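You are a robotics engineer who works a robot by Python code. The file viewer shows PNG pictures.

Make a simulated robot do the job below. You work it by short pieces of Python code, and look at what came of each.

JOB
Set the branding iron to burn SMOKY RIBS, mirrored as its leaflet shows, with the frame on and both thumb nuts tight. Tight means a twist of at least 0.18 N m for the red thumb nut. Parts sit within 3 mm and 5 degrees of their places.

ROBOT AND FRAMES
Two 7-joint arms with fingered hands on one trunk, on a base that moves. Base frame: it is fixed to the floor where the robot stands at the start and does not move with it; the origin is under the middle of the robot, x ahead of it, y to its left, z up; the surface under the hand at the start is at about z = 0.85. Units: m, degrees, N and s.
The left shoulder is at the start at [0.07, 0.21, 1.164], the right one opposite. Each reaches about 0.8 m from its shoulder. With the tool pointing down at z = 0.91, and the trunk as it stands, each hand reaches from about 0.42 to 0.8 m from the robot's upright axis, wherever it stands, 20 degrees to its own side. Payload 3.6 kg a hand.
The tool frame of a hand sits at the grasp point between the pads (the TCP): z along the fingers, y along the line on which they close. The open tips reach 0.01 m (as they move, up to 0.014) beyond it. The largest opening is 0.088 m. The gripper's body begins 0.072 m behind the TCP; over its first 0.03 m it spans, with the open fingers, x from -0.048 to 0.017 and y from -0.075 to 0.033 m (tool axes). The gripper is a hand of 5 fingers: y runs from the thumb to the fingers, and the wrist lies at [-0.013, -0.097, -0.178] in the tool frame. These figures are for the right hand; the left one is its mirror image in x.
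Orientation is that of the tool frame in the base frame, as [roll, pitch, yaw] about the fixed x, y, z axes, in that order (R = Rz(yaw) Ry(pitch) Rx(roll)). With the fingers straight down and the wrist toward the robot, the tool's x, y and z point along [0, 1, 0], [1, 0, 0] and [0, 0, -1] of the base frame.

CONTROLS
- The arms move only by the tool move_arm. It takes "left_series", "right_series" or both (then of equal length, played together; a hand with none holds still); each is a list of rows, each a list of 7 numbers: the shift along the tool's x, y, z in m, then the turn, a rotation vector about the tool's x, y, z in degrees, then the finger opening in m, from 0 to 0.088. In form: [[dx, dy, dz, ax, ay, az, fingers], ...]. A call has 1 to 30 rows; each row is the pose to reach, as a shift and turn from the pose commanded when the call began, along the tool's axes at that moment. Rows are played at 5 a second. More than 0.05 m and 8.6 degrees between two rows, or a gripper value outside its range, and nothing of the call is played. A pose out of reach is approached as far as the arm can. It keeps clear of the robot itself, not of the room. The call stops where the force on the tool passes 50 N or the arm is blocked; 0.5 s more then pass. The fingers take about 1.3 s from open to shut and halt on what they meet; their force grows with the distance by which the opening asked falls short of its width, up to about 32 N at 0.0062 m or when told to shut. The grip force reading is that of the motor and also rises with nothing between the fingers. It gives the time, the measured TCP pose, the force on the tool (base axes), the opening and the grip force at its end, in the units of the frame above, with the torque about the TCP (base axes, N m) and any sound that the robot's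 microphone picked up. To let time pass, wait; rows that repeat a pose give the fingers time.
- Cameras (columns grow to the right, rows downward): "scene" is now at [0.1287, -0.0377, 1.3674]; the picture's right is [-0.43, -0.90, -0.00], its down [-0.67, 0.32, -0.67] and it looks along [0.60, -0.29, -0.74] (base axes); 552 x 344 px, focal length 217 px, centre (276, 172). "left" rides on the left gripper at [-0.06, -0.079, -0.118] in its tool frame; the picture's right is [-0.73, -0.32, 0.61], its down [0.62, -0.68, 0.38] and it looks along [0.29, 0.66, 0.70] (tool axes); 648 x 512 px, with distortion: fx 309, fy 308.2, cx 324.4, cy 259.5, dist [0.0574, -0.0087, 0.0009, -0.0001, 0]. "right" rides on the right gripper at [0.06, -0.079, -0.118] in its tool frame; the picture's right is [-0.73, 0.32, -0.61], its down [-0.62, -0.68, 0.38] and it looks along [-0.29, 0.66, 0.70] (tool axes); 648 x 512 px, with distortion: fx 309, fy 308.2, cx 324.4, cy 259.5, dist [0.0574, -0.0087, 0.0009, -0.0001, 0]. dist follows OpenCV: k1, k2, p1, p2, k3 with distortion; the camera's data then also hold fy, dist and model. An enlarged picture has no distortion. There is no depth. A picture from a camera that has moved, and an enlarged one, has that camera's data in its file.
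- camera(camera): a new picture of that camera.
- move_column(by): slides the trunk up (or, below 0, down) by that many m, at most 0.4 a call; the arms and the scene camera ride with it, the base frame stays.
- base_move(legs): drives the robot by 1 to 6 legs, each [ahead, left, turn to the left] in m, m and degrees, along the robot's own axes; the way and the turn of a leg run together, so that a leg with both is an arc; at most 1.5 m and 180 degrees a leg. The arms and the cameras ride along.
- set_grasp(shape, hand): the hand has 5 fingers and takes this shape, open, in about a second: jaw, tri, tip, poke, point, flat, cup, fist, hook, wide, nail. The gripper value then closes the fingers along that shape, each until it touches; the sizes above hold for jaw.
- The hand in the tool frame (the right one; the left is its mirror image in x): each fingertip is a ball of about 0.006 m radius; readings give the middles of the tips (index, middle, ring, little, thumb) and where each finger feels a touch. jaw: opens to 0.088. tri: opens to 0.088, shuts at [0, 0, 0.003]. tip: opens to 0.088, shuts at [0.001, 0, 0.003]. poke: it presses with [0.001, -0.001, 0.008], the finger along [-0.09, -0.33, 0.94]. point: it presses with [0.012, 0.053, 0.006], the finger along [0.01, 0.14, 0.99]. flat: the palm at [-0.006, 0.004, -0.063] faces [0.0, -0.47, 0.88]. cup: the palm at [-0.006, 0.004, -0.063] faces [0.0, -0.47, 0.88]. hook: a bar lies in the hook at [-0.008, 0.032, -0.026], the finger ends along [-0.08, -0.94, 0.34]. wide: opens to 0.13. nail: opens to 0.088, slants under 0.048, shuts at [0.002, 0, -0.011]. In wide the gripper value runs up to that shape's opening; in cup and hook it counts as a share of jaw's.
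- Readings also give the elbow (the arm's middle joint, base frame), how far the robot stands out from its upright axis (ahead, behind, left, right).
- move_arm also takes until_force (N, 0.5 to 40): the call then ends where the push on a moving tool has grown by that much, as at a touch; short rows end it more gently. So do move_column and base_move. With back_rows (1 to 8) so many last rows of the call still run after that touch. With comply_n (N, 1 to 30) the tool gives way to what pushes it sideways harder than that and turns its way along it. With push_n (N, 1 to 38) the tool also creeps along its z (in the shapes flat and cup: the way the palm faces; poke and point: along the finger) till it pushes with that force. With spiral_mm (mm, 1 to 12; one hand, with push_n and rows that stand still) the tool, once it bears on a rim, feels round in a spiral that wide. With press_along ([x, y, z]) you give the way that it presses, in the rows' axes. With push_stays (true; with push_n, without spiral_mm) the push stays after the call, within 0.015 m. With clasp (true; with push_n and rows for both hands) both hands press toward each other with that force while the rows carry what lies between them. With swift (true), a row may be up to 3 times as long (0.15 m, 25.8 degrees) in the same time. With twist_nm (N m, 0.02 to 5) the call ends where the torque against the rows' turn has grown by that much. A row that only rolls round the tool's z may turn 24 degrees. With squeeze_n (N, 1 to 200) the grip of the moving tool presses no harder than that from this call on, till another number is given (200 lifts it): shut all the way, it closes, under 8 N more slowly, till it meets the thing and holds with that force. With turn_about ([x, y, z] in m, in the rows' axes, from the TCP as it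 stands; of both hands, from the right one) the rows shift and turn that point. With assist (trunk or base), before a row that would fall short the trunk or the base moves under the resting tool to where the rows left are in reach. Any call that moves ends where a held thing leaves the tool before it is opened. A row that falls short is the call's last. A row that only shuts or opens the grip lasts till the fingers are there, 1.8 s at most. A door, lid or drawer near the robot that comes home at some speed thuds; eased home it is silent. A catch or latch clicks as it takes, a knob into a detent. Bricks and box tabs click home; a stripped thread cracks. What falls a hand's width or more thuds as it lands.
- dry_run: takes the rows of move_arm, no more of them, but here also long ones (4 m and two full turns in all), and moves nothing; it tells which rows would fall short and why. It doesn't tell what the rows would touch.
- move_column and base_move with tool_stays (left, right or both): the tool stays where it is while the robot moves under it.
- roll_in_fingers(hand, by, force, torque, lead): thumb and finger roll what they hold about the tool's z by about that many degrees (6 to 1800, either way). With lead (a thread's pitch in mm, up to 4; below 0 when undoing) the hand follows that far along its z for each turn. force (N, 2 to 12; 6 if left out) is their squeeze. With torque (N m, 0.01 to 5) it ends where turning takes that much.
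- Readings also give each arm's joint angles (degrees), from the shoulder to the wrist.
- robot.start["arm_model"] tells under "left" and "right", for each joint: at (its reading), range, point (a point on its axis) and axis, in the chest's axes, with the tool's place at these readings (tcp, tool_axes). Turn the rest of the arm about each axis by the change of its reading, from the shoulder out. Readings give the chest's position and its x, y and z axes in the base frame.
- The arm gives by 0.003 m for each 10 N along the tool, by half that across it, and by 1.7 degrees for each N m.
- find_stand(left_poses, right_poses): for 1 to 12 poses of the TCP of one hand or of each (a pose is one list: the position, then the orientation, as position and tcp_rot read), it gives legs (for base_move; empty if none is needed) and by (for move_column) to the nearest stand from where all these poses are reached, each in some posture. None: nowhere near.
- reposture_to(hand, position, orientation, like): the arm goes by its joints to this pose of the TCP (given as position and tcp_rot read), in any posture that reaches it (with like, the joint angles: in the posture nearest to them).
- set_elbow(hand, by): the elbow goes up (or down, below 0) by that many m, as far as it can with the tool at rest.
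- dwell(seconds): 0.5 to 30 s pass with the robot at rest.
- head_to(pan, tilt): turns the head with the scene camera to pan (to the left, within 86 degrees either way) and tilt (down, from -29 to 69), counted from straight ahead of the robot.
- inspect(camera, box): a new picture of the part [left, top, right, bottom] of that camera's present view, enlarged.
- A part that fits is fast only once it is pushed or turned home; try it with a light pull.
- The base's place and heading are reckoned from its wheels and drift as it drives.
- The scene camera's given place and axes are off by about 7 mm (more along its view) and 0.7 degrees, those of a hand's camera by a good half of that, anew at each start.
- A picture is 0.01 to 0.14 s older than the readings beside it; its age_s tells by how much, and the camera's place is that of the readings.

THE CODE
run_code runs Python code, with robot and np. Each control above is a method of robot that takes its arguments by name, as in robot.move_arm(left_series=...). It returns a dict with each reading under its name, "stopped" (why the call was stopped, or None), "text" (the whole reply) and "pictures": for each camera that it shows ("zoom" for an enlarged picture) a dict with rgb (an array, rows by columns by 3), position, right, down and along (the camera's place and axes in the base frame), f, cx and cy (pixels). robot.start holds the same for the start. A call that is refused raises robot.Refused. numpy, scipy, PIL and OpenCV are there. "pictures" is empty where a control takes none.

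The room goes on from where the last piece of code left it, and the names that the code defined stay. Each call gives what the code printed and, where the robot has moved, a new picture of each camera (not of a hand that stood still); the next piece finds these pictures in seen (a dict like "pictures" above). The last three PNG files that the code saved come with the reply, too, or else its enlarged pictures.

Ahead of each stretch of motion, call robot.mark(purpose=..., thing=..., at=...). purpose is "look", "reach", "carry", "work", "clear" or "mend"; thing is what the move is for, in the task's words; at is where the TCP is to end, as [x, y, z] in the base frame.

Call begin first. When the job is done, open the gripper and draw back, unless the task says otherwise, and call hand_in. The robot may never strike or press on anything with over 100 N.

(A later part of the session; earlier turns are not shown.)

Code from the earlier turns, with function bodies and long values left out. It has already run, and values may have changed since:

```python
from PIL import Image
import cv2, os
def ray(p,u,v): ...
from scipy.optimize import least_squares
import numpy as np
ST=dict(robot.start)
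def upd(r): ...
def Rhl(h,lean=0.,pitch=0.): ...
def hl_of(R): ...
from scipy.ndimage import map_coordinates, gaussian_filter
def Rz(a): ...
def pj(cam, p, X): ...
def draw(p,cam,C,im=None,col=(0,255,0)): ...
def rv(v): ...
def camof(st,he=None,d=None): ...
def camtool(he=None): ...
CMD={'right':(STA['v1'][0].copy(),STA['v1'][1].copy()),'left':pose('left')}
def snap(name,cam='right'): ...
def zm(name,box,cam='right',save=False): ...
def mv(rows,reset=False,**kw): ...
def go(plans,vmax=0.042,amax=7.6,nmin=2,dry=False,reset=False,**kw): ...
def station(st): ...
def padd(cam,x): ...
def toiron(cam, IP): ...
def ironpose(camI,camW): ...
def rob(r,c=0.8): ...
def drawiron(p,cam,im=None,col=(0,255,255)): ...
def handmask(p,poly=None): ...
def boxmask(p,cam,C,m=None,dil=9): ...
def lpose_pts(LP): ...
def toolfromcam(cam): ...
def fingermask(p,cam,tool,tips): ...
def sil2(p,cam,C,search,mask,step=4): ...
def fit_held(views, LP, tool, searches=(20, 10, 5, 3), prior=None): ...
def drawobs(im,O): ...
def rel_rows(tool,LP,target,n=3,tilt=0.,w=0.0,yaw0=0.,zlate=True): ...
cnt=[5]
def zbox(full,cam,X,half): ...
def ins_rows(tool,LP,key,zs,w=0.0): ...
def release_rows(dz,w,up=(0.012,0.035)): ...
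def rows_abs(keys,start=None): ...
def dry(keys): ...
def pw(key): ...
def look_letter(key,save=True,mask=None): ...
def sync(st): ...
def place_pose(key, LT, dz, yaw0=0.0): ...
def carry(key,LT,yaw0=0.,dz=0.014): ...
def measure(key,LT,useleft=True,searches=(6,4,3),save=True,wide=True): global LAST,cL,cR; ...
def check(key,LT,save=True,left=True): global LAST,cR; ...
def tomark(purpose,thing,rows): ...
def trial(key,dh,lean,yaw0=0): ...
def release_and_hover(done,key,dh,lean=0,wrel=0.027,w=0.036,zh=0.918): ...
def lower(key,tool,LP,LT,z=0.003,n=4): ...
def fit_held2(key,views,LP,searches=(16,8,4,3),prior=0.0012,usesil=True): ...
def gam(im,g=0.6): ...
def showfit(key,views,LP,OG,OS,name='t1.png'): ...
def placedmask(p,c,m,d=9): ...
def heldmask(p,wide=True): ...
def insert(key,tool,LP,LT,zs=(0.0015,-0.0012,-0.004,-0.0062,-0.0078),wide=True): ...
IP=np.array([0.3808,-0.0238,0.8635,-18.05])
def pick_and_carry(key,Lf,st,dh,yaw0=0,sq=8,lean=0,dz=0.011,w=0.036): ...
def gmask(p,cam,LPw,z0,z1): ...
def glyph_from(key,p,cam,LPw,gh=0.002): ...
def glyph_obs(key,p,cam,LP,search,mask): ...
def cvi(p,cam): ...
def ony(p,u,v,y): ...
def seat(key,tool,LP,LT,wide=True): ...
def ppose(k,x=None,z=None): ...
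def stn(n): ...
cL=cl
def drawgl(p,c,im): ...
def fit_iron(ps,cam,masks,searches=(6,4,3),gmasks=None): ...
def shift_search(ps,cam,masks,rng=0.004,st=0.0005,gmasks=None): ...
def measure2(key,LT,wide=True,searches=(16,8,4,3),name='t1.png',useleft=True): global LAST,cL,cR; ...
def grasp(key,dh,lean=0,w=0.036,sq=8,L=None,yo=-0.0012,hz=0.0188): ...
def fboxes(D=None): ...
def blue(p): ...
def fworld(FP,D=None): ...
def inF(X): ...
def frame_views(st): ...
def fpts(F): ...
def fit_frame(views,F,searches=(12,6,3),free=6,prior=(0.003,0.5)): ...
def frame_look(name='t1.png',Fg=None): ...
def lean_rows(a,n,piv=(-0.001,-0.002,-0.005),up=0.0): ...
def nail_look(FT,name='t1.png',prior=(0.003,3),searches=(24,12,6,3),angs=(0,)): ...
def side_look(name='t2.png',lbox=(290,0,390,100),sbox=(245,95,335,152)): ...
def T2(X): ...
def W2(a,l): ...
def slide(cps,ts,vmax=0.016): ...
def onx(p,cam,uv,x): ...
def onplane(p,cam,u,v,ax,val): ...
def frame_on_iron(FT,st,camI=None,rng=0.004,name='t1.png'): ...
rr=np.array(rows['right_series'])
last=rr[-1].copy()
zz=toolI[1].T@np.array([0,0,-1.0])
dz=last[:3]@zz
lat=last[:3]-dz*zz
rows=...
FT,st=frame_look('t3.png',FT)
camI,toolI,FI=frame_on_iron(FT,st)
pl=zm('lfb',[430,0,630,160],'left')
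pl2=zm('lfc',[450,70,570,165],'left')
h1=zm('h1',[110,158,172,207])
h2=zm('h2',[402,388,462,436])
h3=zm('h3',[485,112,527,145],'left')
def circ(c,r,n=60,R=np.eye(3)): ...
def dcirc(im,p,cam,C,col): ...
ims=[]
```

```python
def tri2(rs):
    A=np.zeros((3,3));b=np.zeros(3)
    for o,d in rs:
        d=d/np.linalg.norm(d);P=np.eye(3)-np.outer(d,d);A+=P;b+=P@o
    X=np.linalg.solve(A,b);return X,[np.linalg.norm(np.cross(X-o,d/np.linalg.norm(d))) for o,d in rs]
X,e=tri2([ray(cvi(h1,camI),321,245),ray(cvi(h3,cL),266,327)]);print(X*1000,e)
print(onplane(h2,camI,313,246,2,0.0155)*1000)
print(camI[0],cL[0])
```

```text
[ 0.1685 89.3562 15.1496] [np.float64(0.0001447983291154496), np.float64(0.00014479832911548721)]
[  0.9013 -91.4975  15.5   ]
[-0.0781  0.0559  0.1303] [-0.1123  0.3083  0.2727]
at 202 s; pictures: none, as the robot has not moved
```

```python
Rt=toolI[1];lat=Rt.T@np.array([-0.0003,0.0008,0]);zz=Rt.T@np.array([0,0,-1.0])
rot=Rt.T@np.array([0,0,-0.2])
rows={'right_series':[[*map(float,lat*a+zz*b),*map(float,rot*a),0.0] for a,b in ((0.9,0.0005),(1,0.002),(1,0.004),(1,0.006),(1,0.008),(1,0.010),(1,0.0115))]}
tomark('carry','frame, down over the studs',rows)
r=mv(rows,until_force=4)
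FT,st=frame_look('t3.png',FT)
camI,toolI,FI=frame_on_iron(FT,st)
pl=zm('lfb',[430,0,630,160],'left');pl2=zm('lfc',[450,80,570,175],'left')
Image.fromarray(np.hstack([draw(q,cL,fpts(FI),gam(q['rgb'])) for q in (pl,pl2)])).save('t2.png')
```

```text
right meas-pred mm [-0.3  0.4  0.9] deg [-0.22 -0.15  0.25]
 t 203.3 stop: None | pos [0.3805, -0.0235, 0.8691] [179.3, 1.5, 72.3] F [0.7, -1.1, -1.9] M [-0.01, -0.05, 0.04] w 0.0728 gf 18.5 q [111.0, 0.0, -132.1, 127.1, 59.5, -76.8, 151.3]
   ['right_touch: [[0.007, 0.0377, 0.0023], [-0.0076, 0.038, 0.0031], -, -, [0.0005, -0.0375, 0.0007]]']
  frame fit n [354, 282] rms 0.72 sd [0.03 0.02 0.04] [0.06 0.03 0.02]
  frame in tool mm [-0.3  -0.72 -0.91] rot [1.68 0.84 0.26]
  iron fit n 251 rms 0.75 cam shift mm [ 0.15 -0.64  0.4 ] rot [-0.14  0.33  0.45]
  frame in iron mm [-0.85 -0.57  5.92] rpy [0.12 0.59 0.92]
   hole 1 [-2.33 89.93  2.62]
   hole -1 [  0.56 -91.05   2.23]
at 203 s; pictures: scene, right, t3.png, t1.png, t2.png
```

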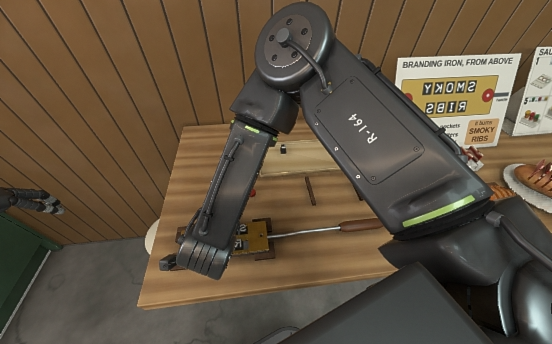

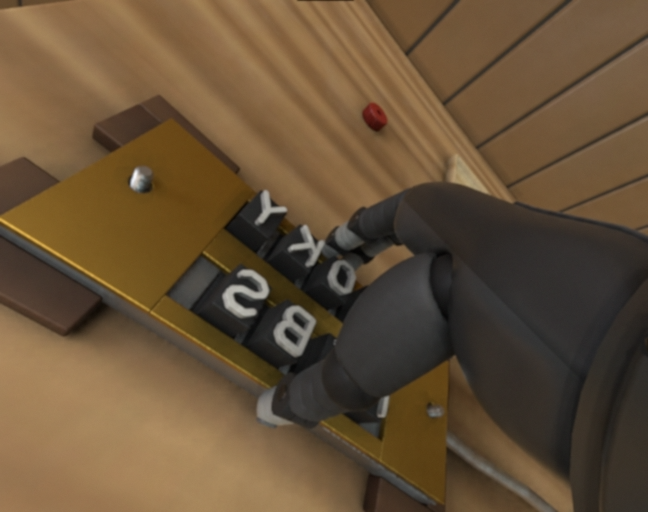

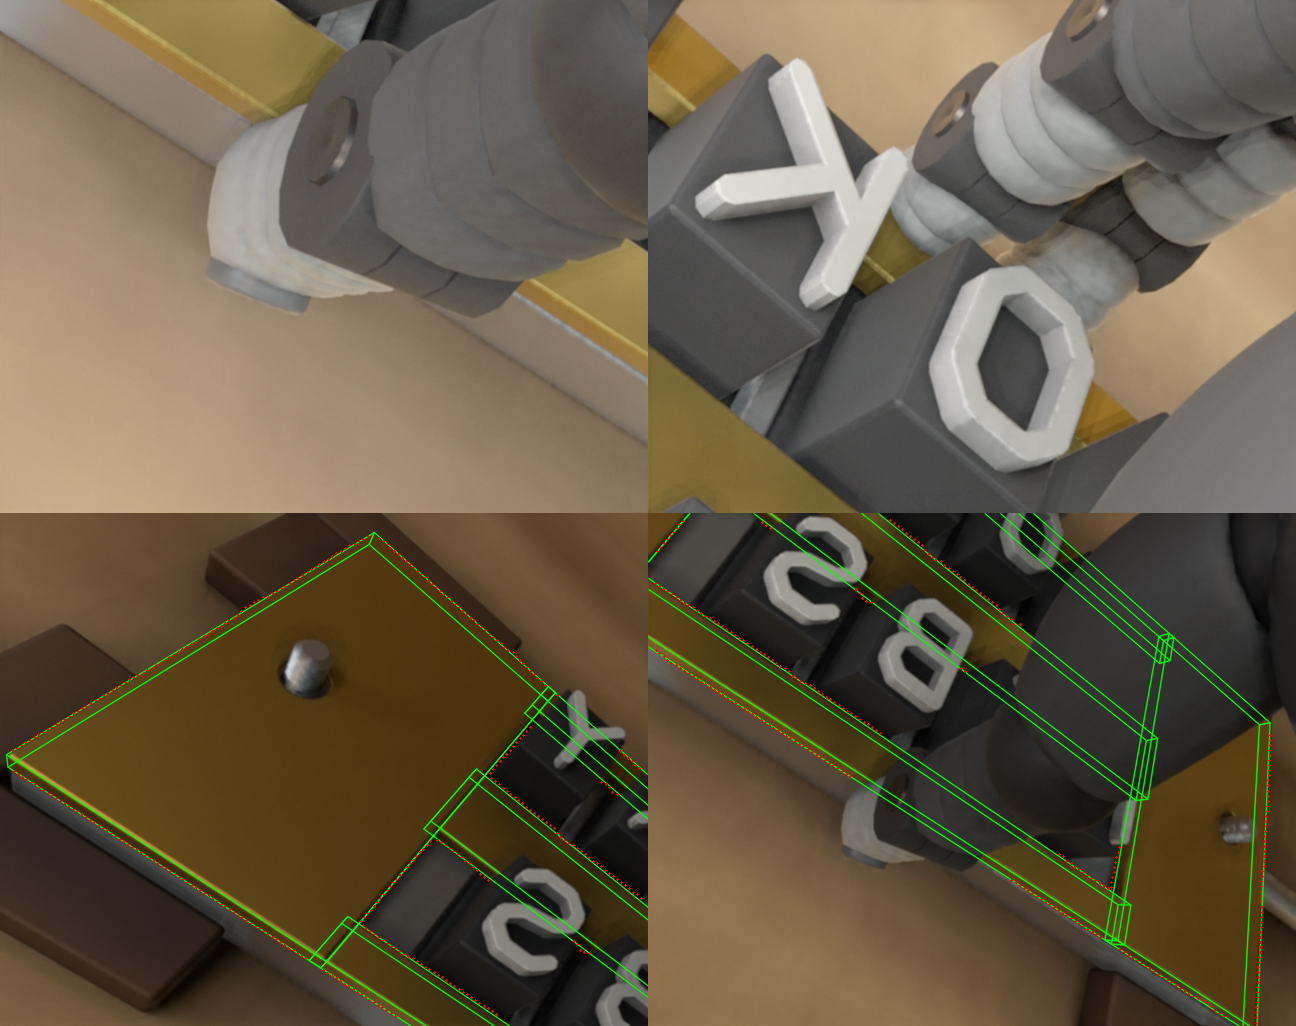

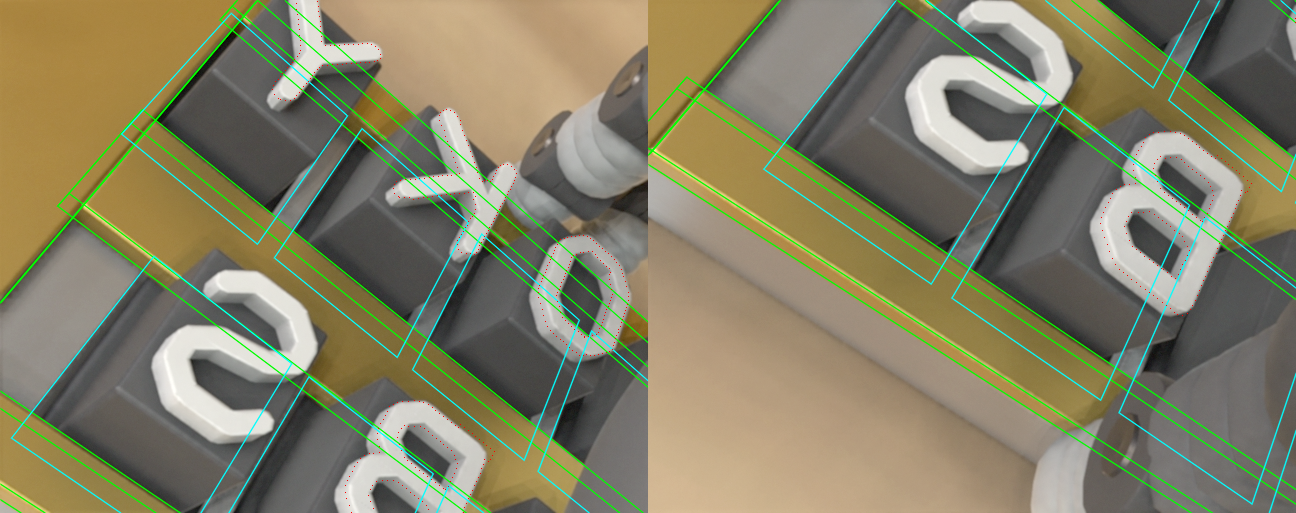

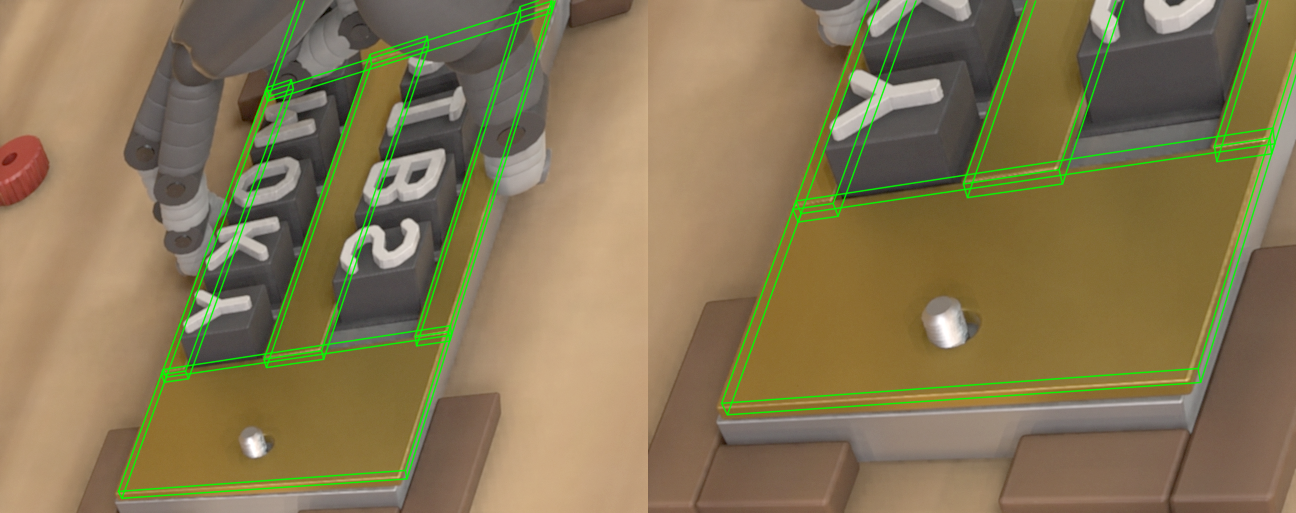

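```python
Rt=toolI[1];lat=Rt.T@np.array([0.0005,0.0002,0]);zz=Rt.T@np.array([0,0,-1.0]);rot=Rt.T@np.array([0,0,-0.4])
rows={'right_series':[[*map(float,lat*a+zz*b),*map(float,rot*a),w] for a,b,w in ((0.8,0.0008,0.0),(1,0.0016,0.0),(1,0.0016,0.088))]}
tomark('carry','frame, seat it on the iron and let go',rows)
r=mv(rows)
cnt[0]+=1;st='w%d'%cnt[0];full=station(st);stN=st
n1=zm('n1r',[350,95,400,135]);snap('lf','left');n1l=zm('n1l',[325,102,375,142],'left');n2l=zm('n2l',[405,35,455,75],'left')
Image.fromarray(np.hstack([gam(q['rgb']) for q in (n1,n1l,n2l)])).save('t1.png')
pl=zm('lfb',[430,0,630,160],'left');pl2=zm('lfc',[450,80,570,175],'left')
Image.fromarray(np.hstack([gam(q['rgb']) for q in (pl,pl2)])).save('t2.png')
```

```text
right meas-pred mm [ 0.8 -0.2  0.2] deg [-0.37 -0.06 -0.  ]
 t 205.4 stop: None | pos [0.3821, -0.024, 0.867] [179.3, 1.7, 71.7] F [0.0, 0.4, -0.2] M [0.0, 0.02, 0.0] w 0.0872 gf 0.0 q [110.7, -0.2, -132.0, 126.6, 59.8, -77.0, 151.3]
at 205 s; pictures: scene, right, t1.png, t2.png
```

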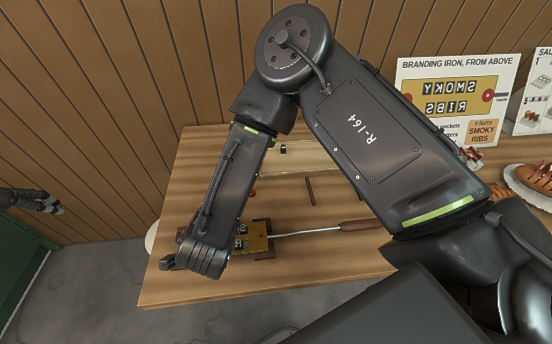

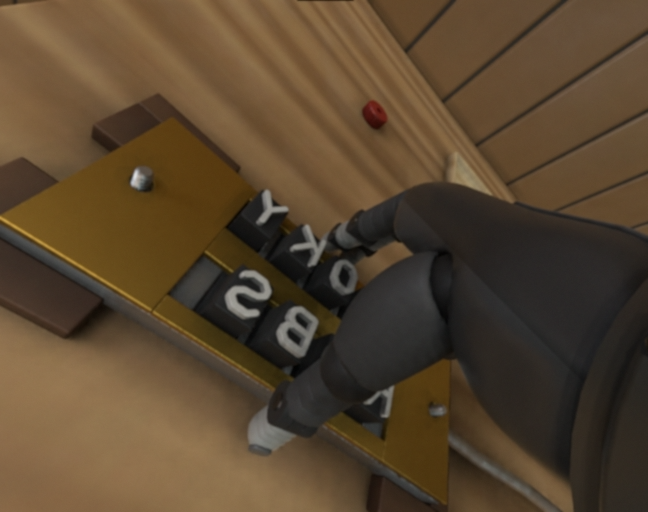

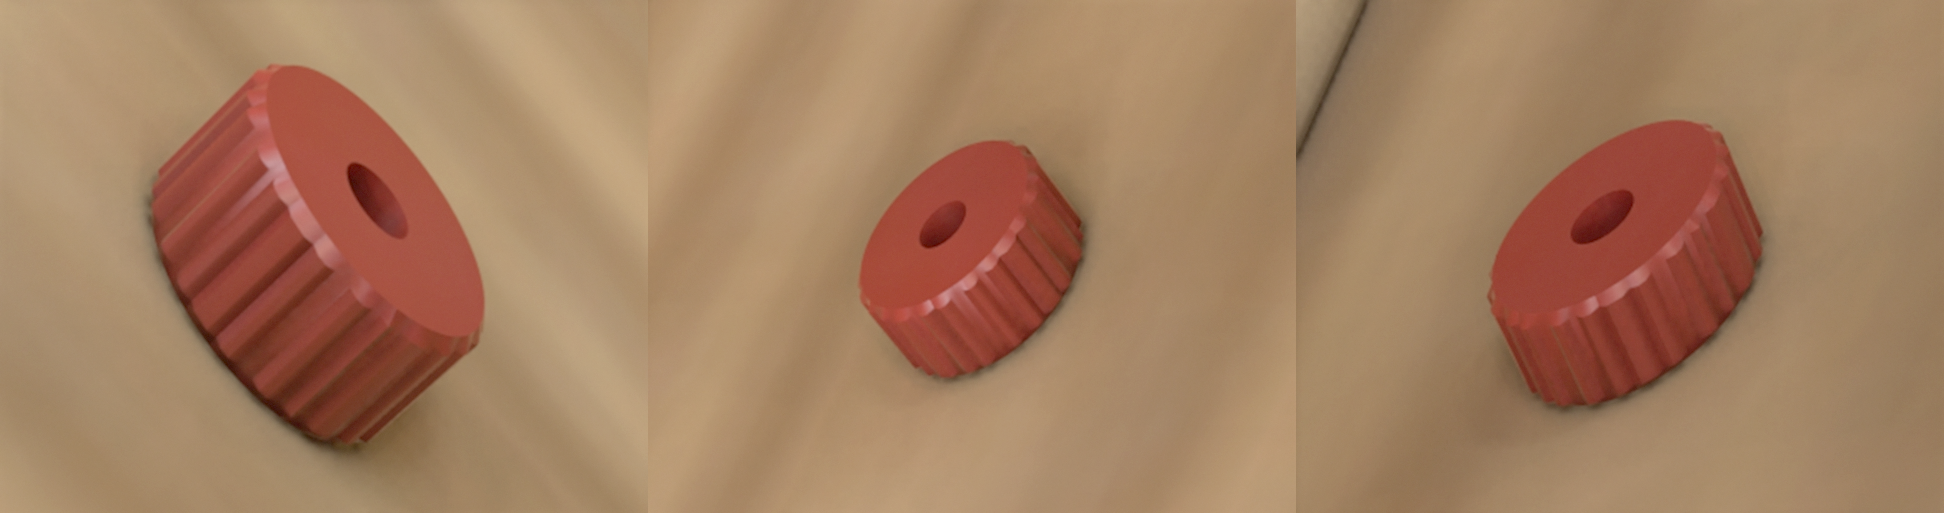

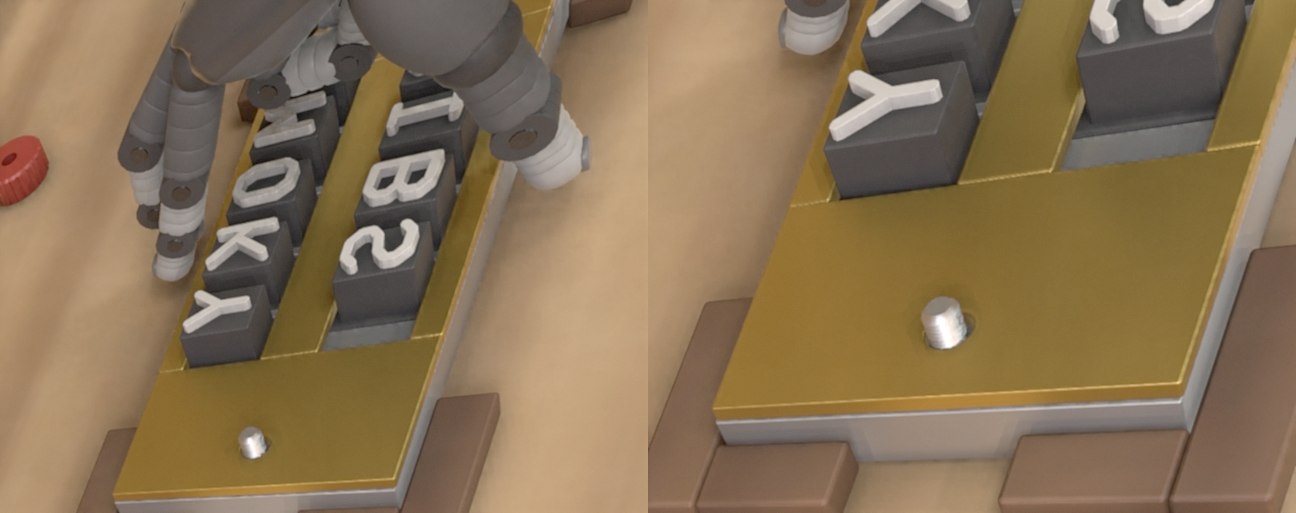

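```python
from scipy.spatial import ConvexHull
from scipy.ndimage import label as _label, binary_fill_holes
def redness(p):
    im=gaussian_filter(p['rgb'].astype(float),(1,1,0));return (im[...,0]-im[...,1])/(im[...,0]+im[...,1]+20)
def nut_circles(N,D,n=72):
    r,h=D[0],D[1];c,R=N;t=np.linspace(0,2*np.pi,n,endpoint=False);u=np.c_[np.cos(t),np.sin(t),0*t];ch=0.0006
    return np.vstack([(r-ch)*u,r*u-[0,0,ch],r*u-[0,0,h-ch],(r-ch)*u-[0,0,h]])@R.T+c
def nut_sil(p,thr=None,tan_only=True):
    rd=redness(p);m=rd>0.2;lb,n=_label(m)
    if n==0: return np.zeros((0,2))
    sz=np.bincount(lb.ravel())[1:];m=np.isin(lb,1+np.where(sz>0.05*sz.max())[0]);m=binary_fill_holes(m)
    cs,_=cv2.findContours(m.astype(np.uint8),cv2.RETR_EXTERNAL,cv2.CHAIN_APPROX_NONE);P=np.vstack([c[:,0] for c in cs]).astype(float)[::3]
    H,W=m.shape;P=P[(P[:,0]>4)&(P[:,1]>4)&(P[:,0]<W-5)&(P[:,1]<H-5)]
    # drop points next to grey/white fingers
    im=gaussian_filter(p['rgb'].astype(float),(1,1,0));sat=(im[...,0]-im[...,2])/(im[...,0]+im[...,2]+10)
    grey=cv2.dilate(((sat<0.10)&~m).astype(np.uint8),np.ones((15,15),np.uint8))
    if tan_only: P=P[grey[P[:,1].astype(int),P[:,0].astype(int)]==0]
    return P
def hull_dist(uv,P):
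    E=ConvexHull(uv).equations;return (P@E[:,:2].T+E[:,2]).max(1)
def hole_edge(p,cam,N,D,sr=8):
    t=np.linspace(0,2*np.pi,40,endpoint=False);C=N[0]+np.c_[D[2]*np.cos(t),D[2]*np.sin(t),0*t]@N[1].T;uv=pj(cam,p,C);cen=uv.mean(0)
    l=np.log(gaussian_filter(p['rgb'].astype(float).sum(2),1.2)+10);rd=redness(p);out=[]
    for k in range(40):
        d=uv[(k+1)%40]-uv[k-1];n=np.array([d[1],-d[0]]);n/=np.linalg.norm(n)
        if n@(uv[k]-cen)<0:n=-n
        s=np.arange(-sr-2,sr+2.01,0.5);pts=uv[k]+s[:,None]*n
        if pts.min()<2 or pts[:,0].max()>l.shape[1]-3 or pts[:,1].max()>l.shape[0]-3: continue
        v=map_coordinates(l,pts.T[::-1],order=1);g=v[6:]-v[:-6];b=np.argmax(g)
        if g[b]>0.06 and 0<b<len(g)-1 and map_coordinates(rd,pts[[-1]].T[::-1],order=1)[0]>0.2: out.append(pts[b+3])
    return np.array(out).reshape(-1,2)
def hole_uv(p,cam,N,D):
    t=np.linspace(0,2*np.pi,48,endpoint=False);return pj(cam,p,N[0]+np.c_[D[2]*np.cos(t),D[2]*np.sin(t),0*t]@N[1].T)
def fit_nut(views,N,D,freeD=False,tilt=0.05,pp=(0.004,0.004,0.004),masks=None,verbose=True):
    N0=N;D=np.array(D,float);S=[nut_sil(p) for p,c in views]
    if masks is not None: S=[P[m[P[:,1].astype(int),P[:,0].astype(int)]==0] if m is not None else P for P,m in zip(S,masks)]
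    for it,sr in enumerate((0,14,6,4)):
        Hs=[hole_edge(p,c,N,D,sr) if sr else np.zeros((0,2)) for p,c in views]
        def f(x):
            Nx=(N[0]+x[:3],N[1]@rv([x[3],x[4],0]));Dx=D+(x[5:8] if freeD else 0);r=[]
            for (p,c),P,Hh in zip(views,S,Hs):
                if len(P): r.append(rob(hull_dist(pj(c,p,nut_circles(Nx,Dx)),P),2. if it else 8.)*0.5)
                if len(Hh)>5: r.append(rob(hull_dist(hole_uv(p,c,Nx,Dx),Hh),1.5))
            return np.r_[np.concatenate(r),(Nx[0]-N0[0])/pp,np.degrees(np.cross(Nx[1][:,2],N0[1][:,2]))/tilt,x[5:8]/0.003]
        s=least_squares(f,np.zeros(8),x_scale=[.001]*3+[.01]*2+[.001]*3);x=s.x
        N=(N[0]+x[:3],N[1]@rv([x[3],x[4],0]));D=D+(x[5:8] if freeD else 0)
    if verbose: print('  nut fit n',[len(P) for P in S],[len(h) for h in Hs],'rms %.2f'%np.sqrt(np.mean(s.fun**2)),'top mm',np.round(N[0]*1000,2),'axis',np.round(N[1][:,2],3),'D',np.round(D*1000,2))
    ims=[]
    for (p,c),P,Hh in zip(views,S,Hs):
        im=gam(p['rgb']).copy();uv=pj(c,p,nut_circles(N,D))
        cv2.polylines(im,[(uv[ConvexHull(uv).vertices]*16).astype(np.int32)],True,(0,255,0),1,cv2.LINE_AA,4)
        cv2.polylines(im,[(uv[:72]*16).astype(np.int32)],True,(0,255,0),1,cv2.LINE_AA,4)
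        cv2.polylines(im,[(hole_uv(p,c,N,D)*16).astype(np.int32)],True,(0,255,255),1,cv2.LINE_AA,4)
        for u,v in np.vstack([P,Hh]): im[int(v),int(u)]=(0,0,255)
        ims.append(im)
    return N,D,ims
def toI(X): return Rz(IP[3]).T@(np.asarray(X)-np.array(IP[:3]))
def toW(X): return Rz(IP[3])@np.asarray(X)+np.array(IP[:3])
camN=toiron(camof(stN),IP)
N1,ND,ims=fit_nut([(n1,camN),(n1l,cL)],(toI([0.6163,-0.0804,0.862]),np.eye(3)),(0.0125,0.011,0.003),freeD=True)
print(toW(N1[0]))
N2,_,ims2=fit_nut([(n2l,cL)],(toI([0.492,-0.1376,0.851+ND[1]]),np.eye(3)),ND,pp=(0.004,0.004,0.00005))
print(toW(N2[0]))
Image.fromarray(np.hstack(ims+ims2)).save('t1.png')
SL=toW([0,0.0902,0.0108]);SR=toW([0,-0.0912,0.0108]);print(SL,SR)
for nm,X in (('n2',toW(N2[0])),('n1',toW(N1[0])),('SL',SL),('SR',SR)):
    o=[]
    for h in (-40,-20,0,20,40,60,80,100):
        rr=robot.dry_run(right_series=rows_abs([(X[0],X[1],0.92,h,0,0.03),(X[0],X[1],0.865,h,0,0.03)]))
        o.append((h,'ok' if 'every row' in rr['text'] else 'NO'))
    print(nm,o)
```

```text
nut fit n [304, 204] [40, 7] rms 0.98 top mm [242.11  17.52  -1.21] axis [ 0.002 -0.001  1.   ] D [12.94 11.78  3.33]
[ 0.6164 -0.0822  0.8623]
  nut fit n [258] [40] rms 0.47 top mm [140.8  -71.2   -0.74] axis [ 0.    -0.001  1.   ] D [12.94 11.78  3.33]
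[ 0.4926 -0.1351  0.8628]
[0.4087 0.062  0.8743] [ 0.3525 -0.1105  0.8743]
n2 [(-40, 'ok'), (-20, 'ok'), (0, 'ok'), (20, 'ok'), (40, 'ok'), (60, 'ok'), (80, 'ok'), (100, 'ok')]
n1 [(-40, 'ok'), (-20, 'ok'), (0, 'ok'), (20, 'ok'), (40, 'ok'), (60, 'ok'), (80, 'ok'), (100, 'ok')]
SL [(-40, 'ok'), (-20, 'ok'), (0, 'ok'), (20, 'ok'), (40, 'ok'), (60, 'ok'), (80, 'ok'), (100, 'ok')]
SR [(-40, 'ok'), (-20, 'NO'), (0, 'NO'), (20, 'NO'), (40, 'NO'), (60, 'ok'), (80, 'ok'), (100, 'ok')]
at 205 s; pictures: scene, t1.png
```

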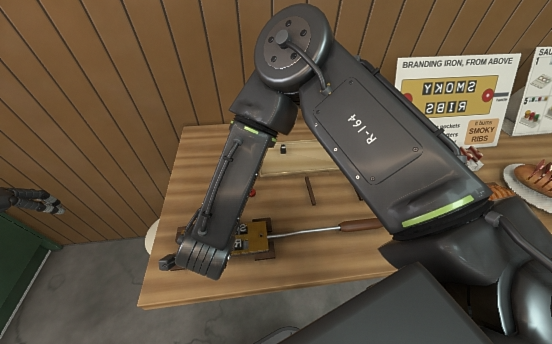

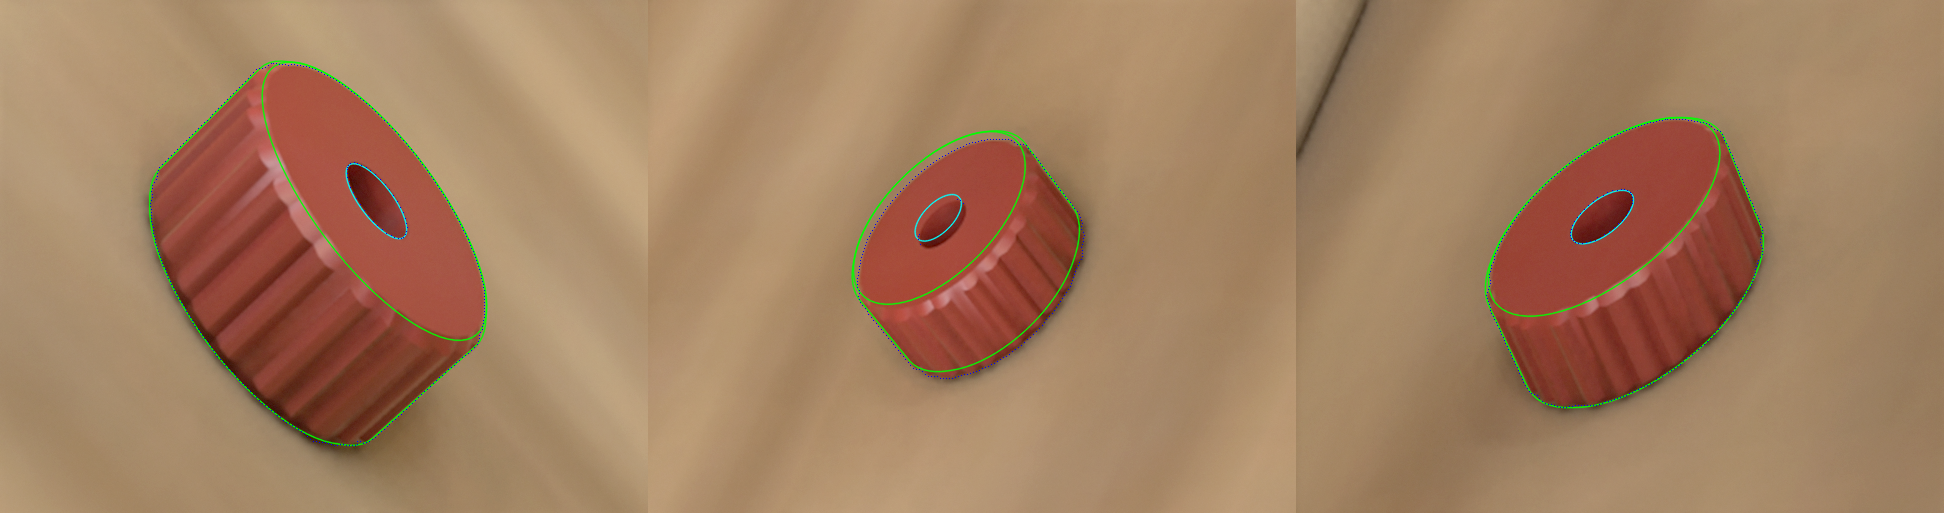

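```python
p,R=CMD['right'];h0,l0=hl_of(R);X2=toW(N2[0])
keys=[(0.25,p[0]+0.001,p[1],0.897,h0+0.5,l0/2,0.088),(0.45,p[0]+0.15*(X2[0]-p[0]),p[1]+0.15*(X2[1]-p[1]),0.915,-13,0,0.088),(0.85,p[0]+0.9*(X2[0]-p[0]),p[1]+0.9*(X2[1]-p[1]),0.905,11,0,0.088),(1,X2[0],X2[1],0.889,14,0,0.088)]
r=go(keys,vmax=0.03,dry=True)
if 'every row' in r['text']:
    robot.mark(purpose='reach',thing='thumb nut',at=[float(X2[0]),float(X2[1]),0.8615])
    r=go(keys,vmax=0.03)
    r=upd(robot.set_grasp(shape='tip',hand='right'));print(ST['right_fingertips'],ST['right_width'])
    cnt[0]+=1;st='w%d'%cnt[0];full=station(st)
    cam=camof(st);uv=pj(cam,dict(full),X2[None])[0];print(uv)
    a=zm(st+'n',[uv[0]-60,uv[1]-45,uv[0]+60,uv[1]+50])
    NW,_,ims=fit_nut([(a,cam)],(X2,np.eye(3)),ND,pp=(0.004,0.004,0.0005))
    pl=zm('lfb',[430,0,630,160],'left')
    Image.fromarray(np.hstack(ims+[gam(pl['rgb'])])).save('t1.png')
```

```text
9 rows: every row is in reach
right meas-pred mm [-1.1 -1.6 -1.1] deg [ 0.15 -0.17 -0.  ]
 t 208.1 stop: None | pos [0.4915, -0.1367, 0.8879] [179.8, -0.1, 104.0] F [-0.2, -0.3, 0.8] M [0.02, 0.01, 0.0] w 0.0873 gf 0.1 q [106.1, 44.2, -129.5, 121.1, 41.1, -48.7, 87.0]
[[-0.0002, 0.0484, 0.0023], [-0.0077, -0.0034, -0.0343], [-0.0209, -0.0058, -0.0459], [-0.0312, -0.0075, -0.0513], [0.0005, -0.05, 0.0011]] 0.086
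[284.6548 327.2152]
  nut fit n [269] [40] rms 0.72 top mm [ 492.89 -135.79  861.62] axis [ 0. -0.  1.] D [12.94 11.78  3.33]
at 209 s; pictures: scene, right, t1.png
```

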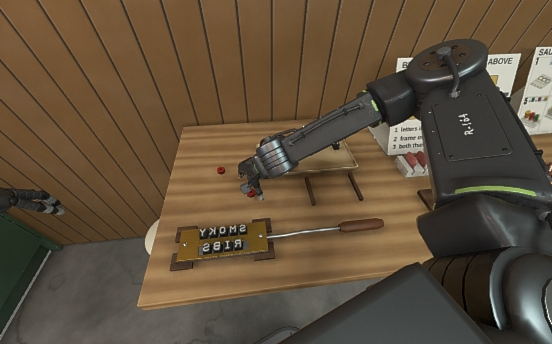

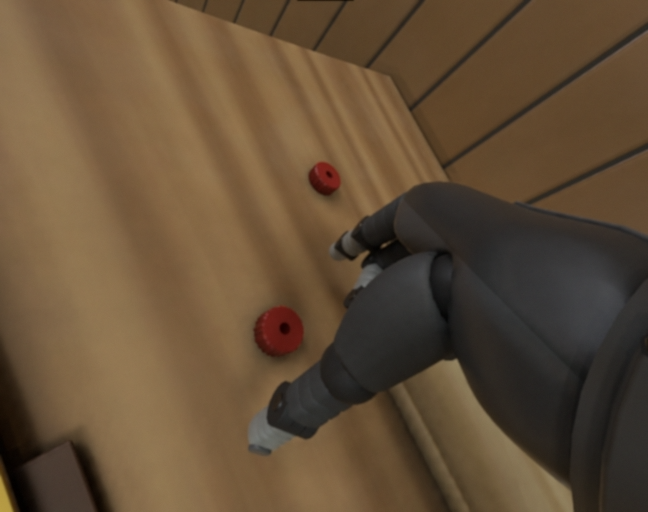

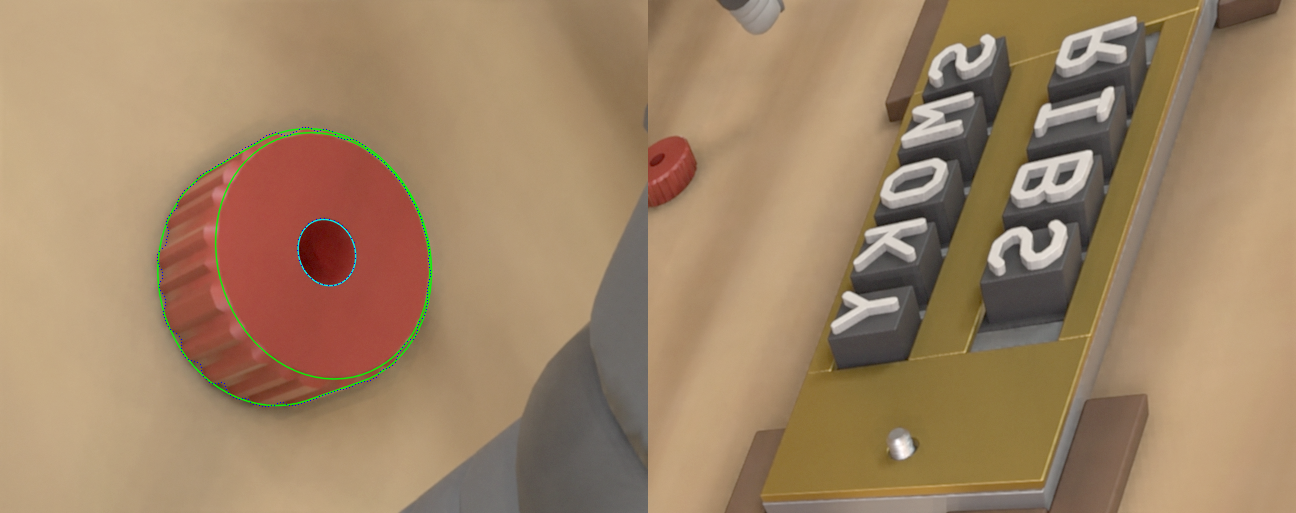

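```python
def nut_in_tool(Ng,name='t1.png',tilt=3,pp=(0.004,0.004,0.004),extra=None):
    cnt[0]+=1;st='w%d'%cnt[0];full=station(st);ct=camtool();uv=pj(ct,dict(full),(Ng[0]+[0,0,0.004])[None])[0]
    a=zm(st+'n',[uv[0]-66,uv[1]-52,uv[0]+66,uv[1]+52])
    NT,_,ims=fit_nut([(a,ct)],Ng,ND,tilt=tilt,pp=pp)
    tp=np.array(ST['right_fingertips'])[[0,4]];print('  tips mm',np.round(tp*1000,1).tolist(),'mid',np.round(tp.mean(0)*1000,1))
    Image.fromarray(np.hstack(ims+([] if extra is None else extra))).save(name)
    return NT,st,a,ims
X=NW[0];tool=toolfromcam(cam)
keys=[(0.5,X[0],X[1],0.877,18,0,0.052),(1,X[0],X[1],0.8617,20,0,0.036)]
r=go(keys,vmax=0.012)
tp,tR=CMD['right']
NT,st,a,ims=nut_in_tool((tR.T@(X-tp),tR.T),tilt=0.2,pp=(0.004,0.004,0.001))
```

```text
right meas-pred mm [0.8 0.1 0.7] deg [ 0.32  0.01 -0.1 ]
 t 210.8 stop: None | pos [0.4937, -0.1357, 0.8624] [179.9, -0.3, 109.9] F [0.6, -0.2, -0.7] M [0.0, 0.0, -0.01] w 0.032 gf 0.1 q [97.9, 46.1, -125.5, 117.6, 37.8, -44.7, 79.2]
   ['right_touch: [[0.0008, 0.011, 0.0018], -, -, -, [0.0014, -0.0143, 0.0013]]']
  nut fit n [244] [40] rms 0.95 top mm [ 0.05 -1.37 -0.29] axis [-0.003 -0.006 -1.   ] D [12.94 11.78  3.33]
  tips mm [[0.9, 16.6, 2.2], [1.7, -20.3, 0.3]] mid [ 1.3 -1.8  1.2]
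at 211 s; pictures: scene, right, t1.png
```

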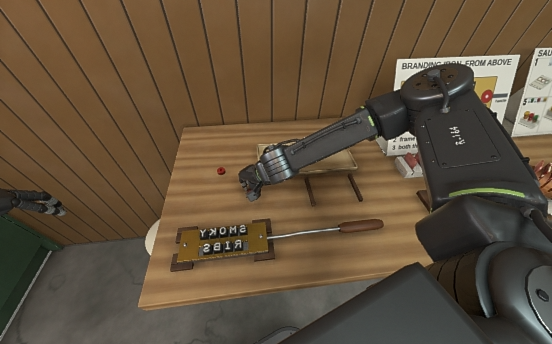

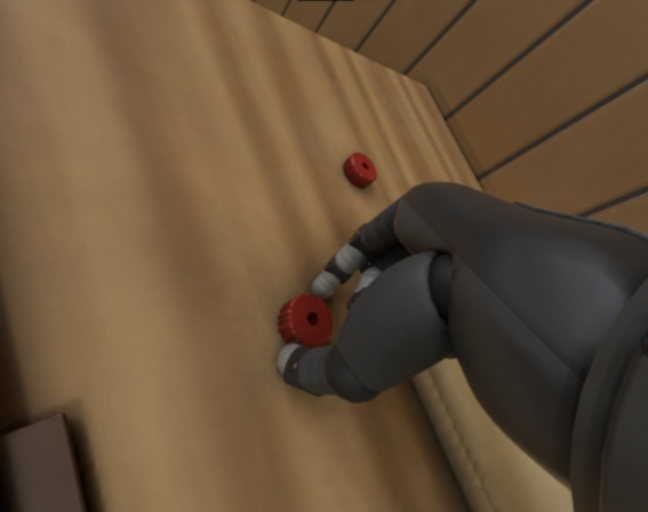

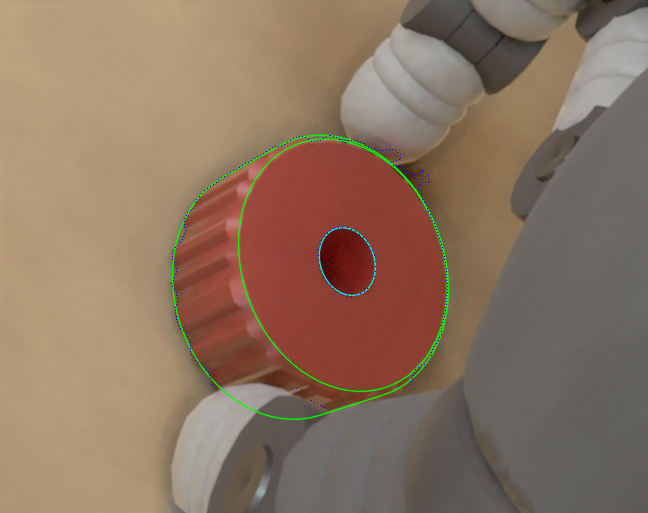

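```python
d=[-0.0011,0.0003,0.0026]
r=mv({'right_series':[[*d,0,0,0,0.040]]})
r=mv({'right_series':[[0,0,0,0,0,0,0.0]]},squeeze_n=8)
NT,st,a,ims=nut_in_tool((NT[0]-d,NT[1]),tilt=1,pp=(0.004,0.004,0.001))
```

```text
right meas-pred mm [ 0.5 -1.6  1.4] deg [ 0.25  0.01 -0.18]
 t 211.5 stop: None | pos [0.4942, -0.1383, 0.8606] [179.9, -0.3, 109.8] F [-0.5, 0.2, 2.3] M [0.02, 0.0, 0.02] w 0.0392 gf 0.0 q [97.6, 46.1, -125.5, 117.4, 37.6, -44.6, 79.3]
   ['right_touch: [[0.0029, 0.0282, 0.009], -, -, -, [0.0031, -0.03, 0.0097]]']
right meas-pred mm [ 0.6 -1.1  1.6] deg [ 0.2   0.01 -0.04]
 t 212.3 stop: None | pos [0.4944, -0.1381, 0.8611] [179.9, -0.3, 109.9] F [0.2, 0.4, 4.6] M [0.0, -0.06, 0.01] w 0.0262 gf 0.1 q [97.6, 46.1, -125.5, 117.3, 37.7, -44.5, 79.2]
   ['right_touch: [[0.002, 0.0211, 0.0098], -, -, -, [0.0028, -0.0233, 0.0096]]']
  nut fit n [176] [40] rms 0.68 top mm [ 0.34  0.47 -1.05] axis [-0.009 -0.017 -1.   ] D [12.94 11.78  3.33]
  tips mm [[0.3, 18.9, 4.2], [-0.6, -19.8, 3.0]] mid [-0.2 -0.5  3.6]
at 212 s; pictures: scene, right, t1.png
```

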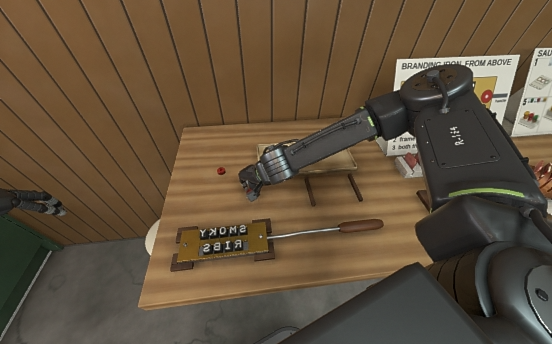

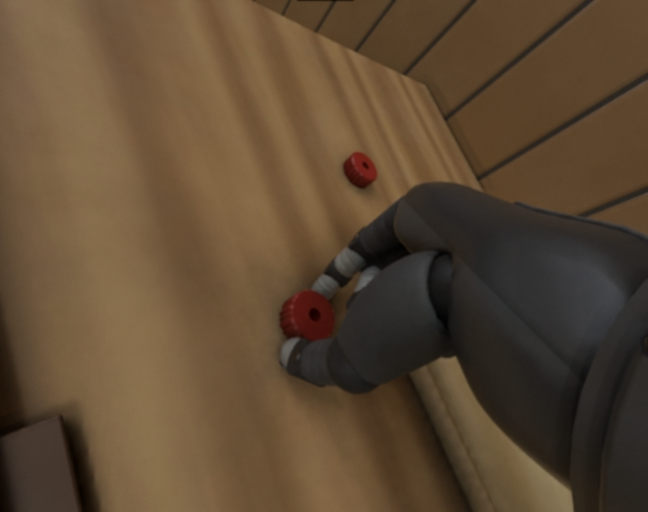

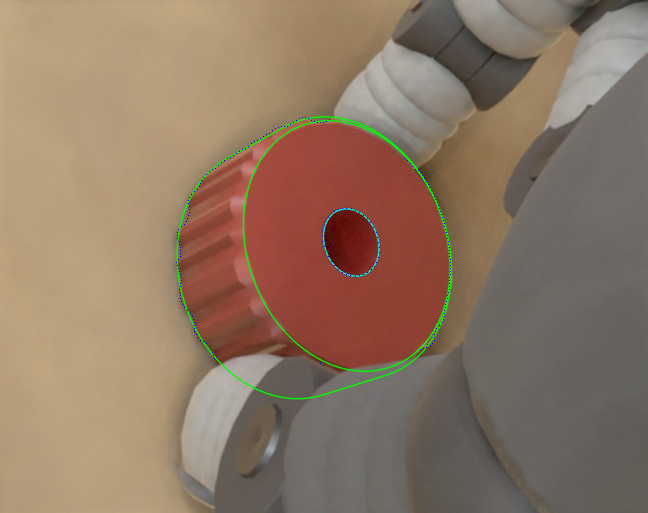

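```python
d=[0.0,0.0004,-0.0026]
r=mv({'right_series':[[*d,0,0,0,0.0],[*d,0,0,0,0.0],[*d,0,0,0,0.0]]},squeeze_n=8)
NT,st,a,ims=nut_in_tool((NT[0]+[0,0,0.0012],NT[1]),tilt=2,pp=(0.004,0.004,0.001))
```

```text
right meas-pred mm [ 0.4  1.  -1.3] deg [ 0.16  0.   -0.14]
 t 213.6 stop: None | pos [0.4947, -0.1361, 0.8611] [179.9, -0.3, 109.8] F [0.1, -0.7, -0.4] M [0.0, 0.02, 0.01] w 0.0202 gf 7.8 q [97.8, 46.1, -125.4, 117.5, 38.0, -44.7, 79.1]
   ['right_touch: [[-0.0003, 0.0122, 0.0024], -, -, -, [0.0013, -0.013, 0.0034]]']
  nut fit n [162] [40] rms 0.66 top mm [ 0.64  0.34 -1.14] axis [-0.011 -0.02  -1.   ] D [12.94 11.78  3.33]
  tips mm [[1.6, 16.2, 2.8], [0.2, -16.8, 2.4]] mid [ 0.9 -0.3  2.6]
at 214 s; pictures: scene, t1.png
```

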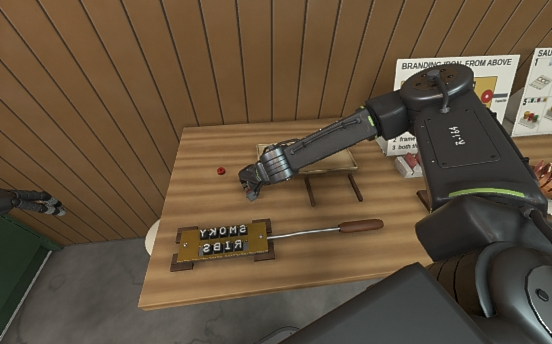

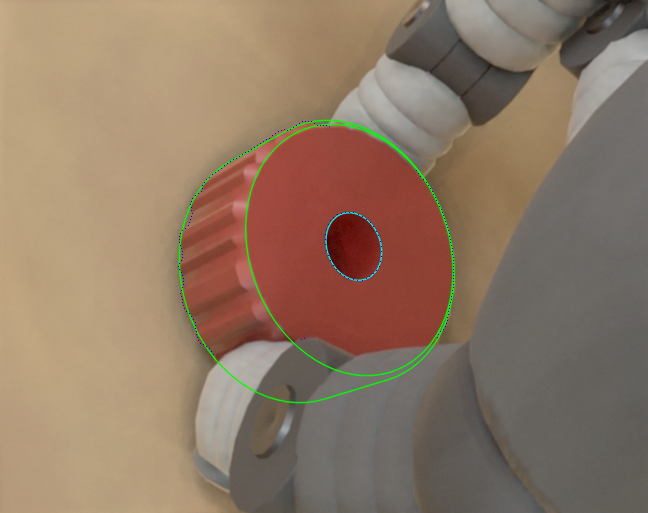

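```python
p,R=CMD['right'];hN=35
Rt=Rhl(hN,0);tg=SL-Rt@np.array([NT[0][0],NT[0][1],0]);tg[2]=0.906
keys=[(0.14,p[0]+0.02*(tg[0]-p[0]),p[1]+0.02*(tg[1]-p[1]),0.888,21,0,0.0),(0.5,(p[0]+tg[0])/2,(p[1]+tg[1])/2,0.918,28,0,0.0),(0.9,tg[0]+0.04*(p[0]-tg[0]),tg[1]+0.04*(p[1]-tg[1]),0.913,hN-0.5,0,0.0),(1,*tg,hN,0,0.0)]
r=go(keys,vmax=0.032,dry=True)
if 'every row' in r['text']:
    robot.mark(purpose='carry',thing='thumb nut, to the left stud',at=[float(tg[0]),float(tg[1]),0.884])
    r=go(keys,vmax=0.032)
    NT,st,a,ims=nut_in_tool(NT,tilt=3,pp=(0.004,0.004,0.001))
    snap('lf','left');pl=zm('lfb',[450,60,570,175],'left');Image.fromarray(gam(pl['rgb'])).save('t2.png')
```

```text
10 rows: every row is in reach
right meas-pred mm [-0.3 -0.6 -1.8] deg [-0.22 -0.03 -0.1 ]
 t 216.1 stop: None | pos [0.4085, 0.0606, 0.9042] [-179.9, 0.2, 124.9] F [-0.8, -0.5, 0.8] M [-0.04, -0.01, 0.02] w 0.0198 gf 8.1 q [98.8, 16.4, -114.7, 121.5, 44.6, -59.5, 88.4]
   ['right_touch: [[0.0004, 0.0135, 0.0031], -, -, -, [0.0009, -0.0125, 0.0026]]']
  nut fit n [137] [40] rms 0.60 top mm [ 1.33  0.07 -1.68] axis [-0.028 -0.024 -0.999] D [12.94 11.78  3.33]
  tips mm [[1.6, 16.2, 2.8], [1.6, -16.6, 3.1]] mid [ 1.6 -0.2  2.9]
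at 216 s; pictures: scene, right, t1.png, t2.png
```

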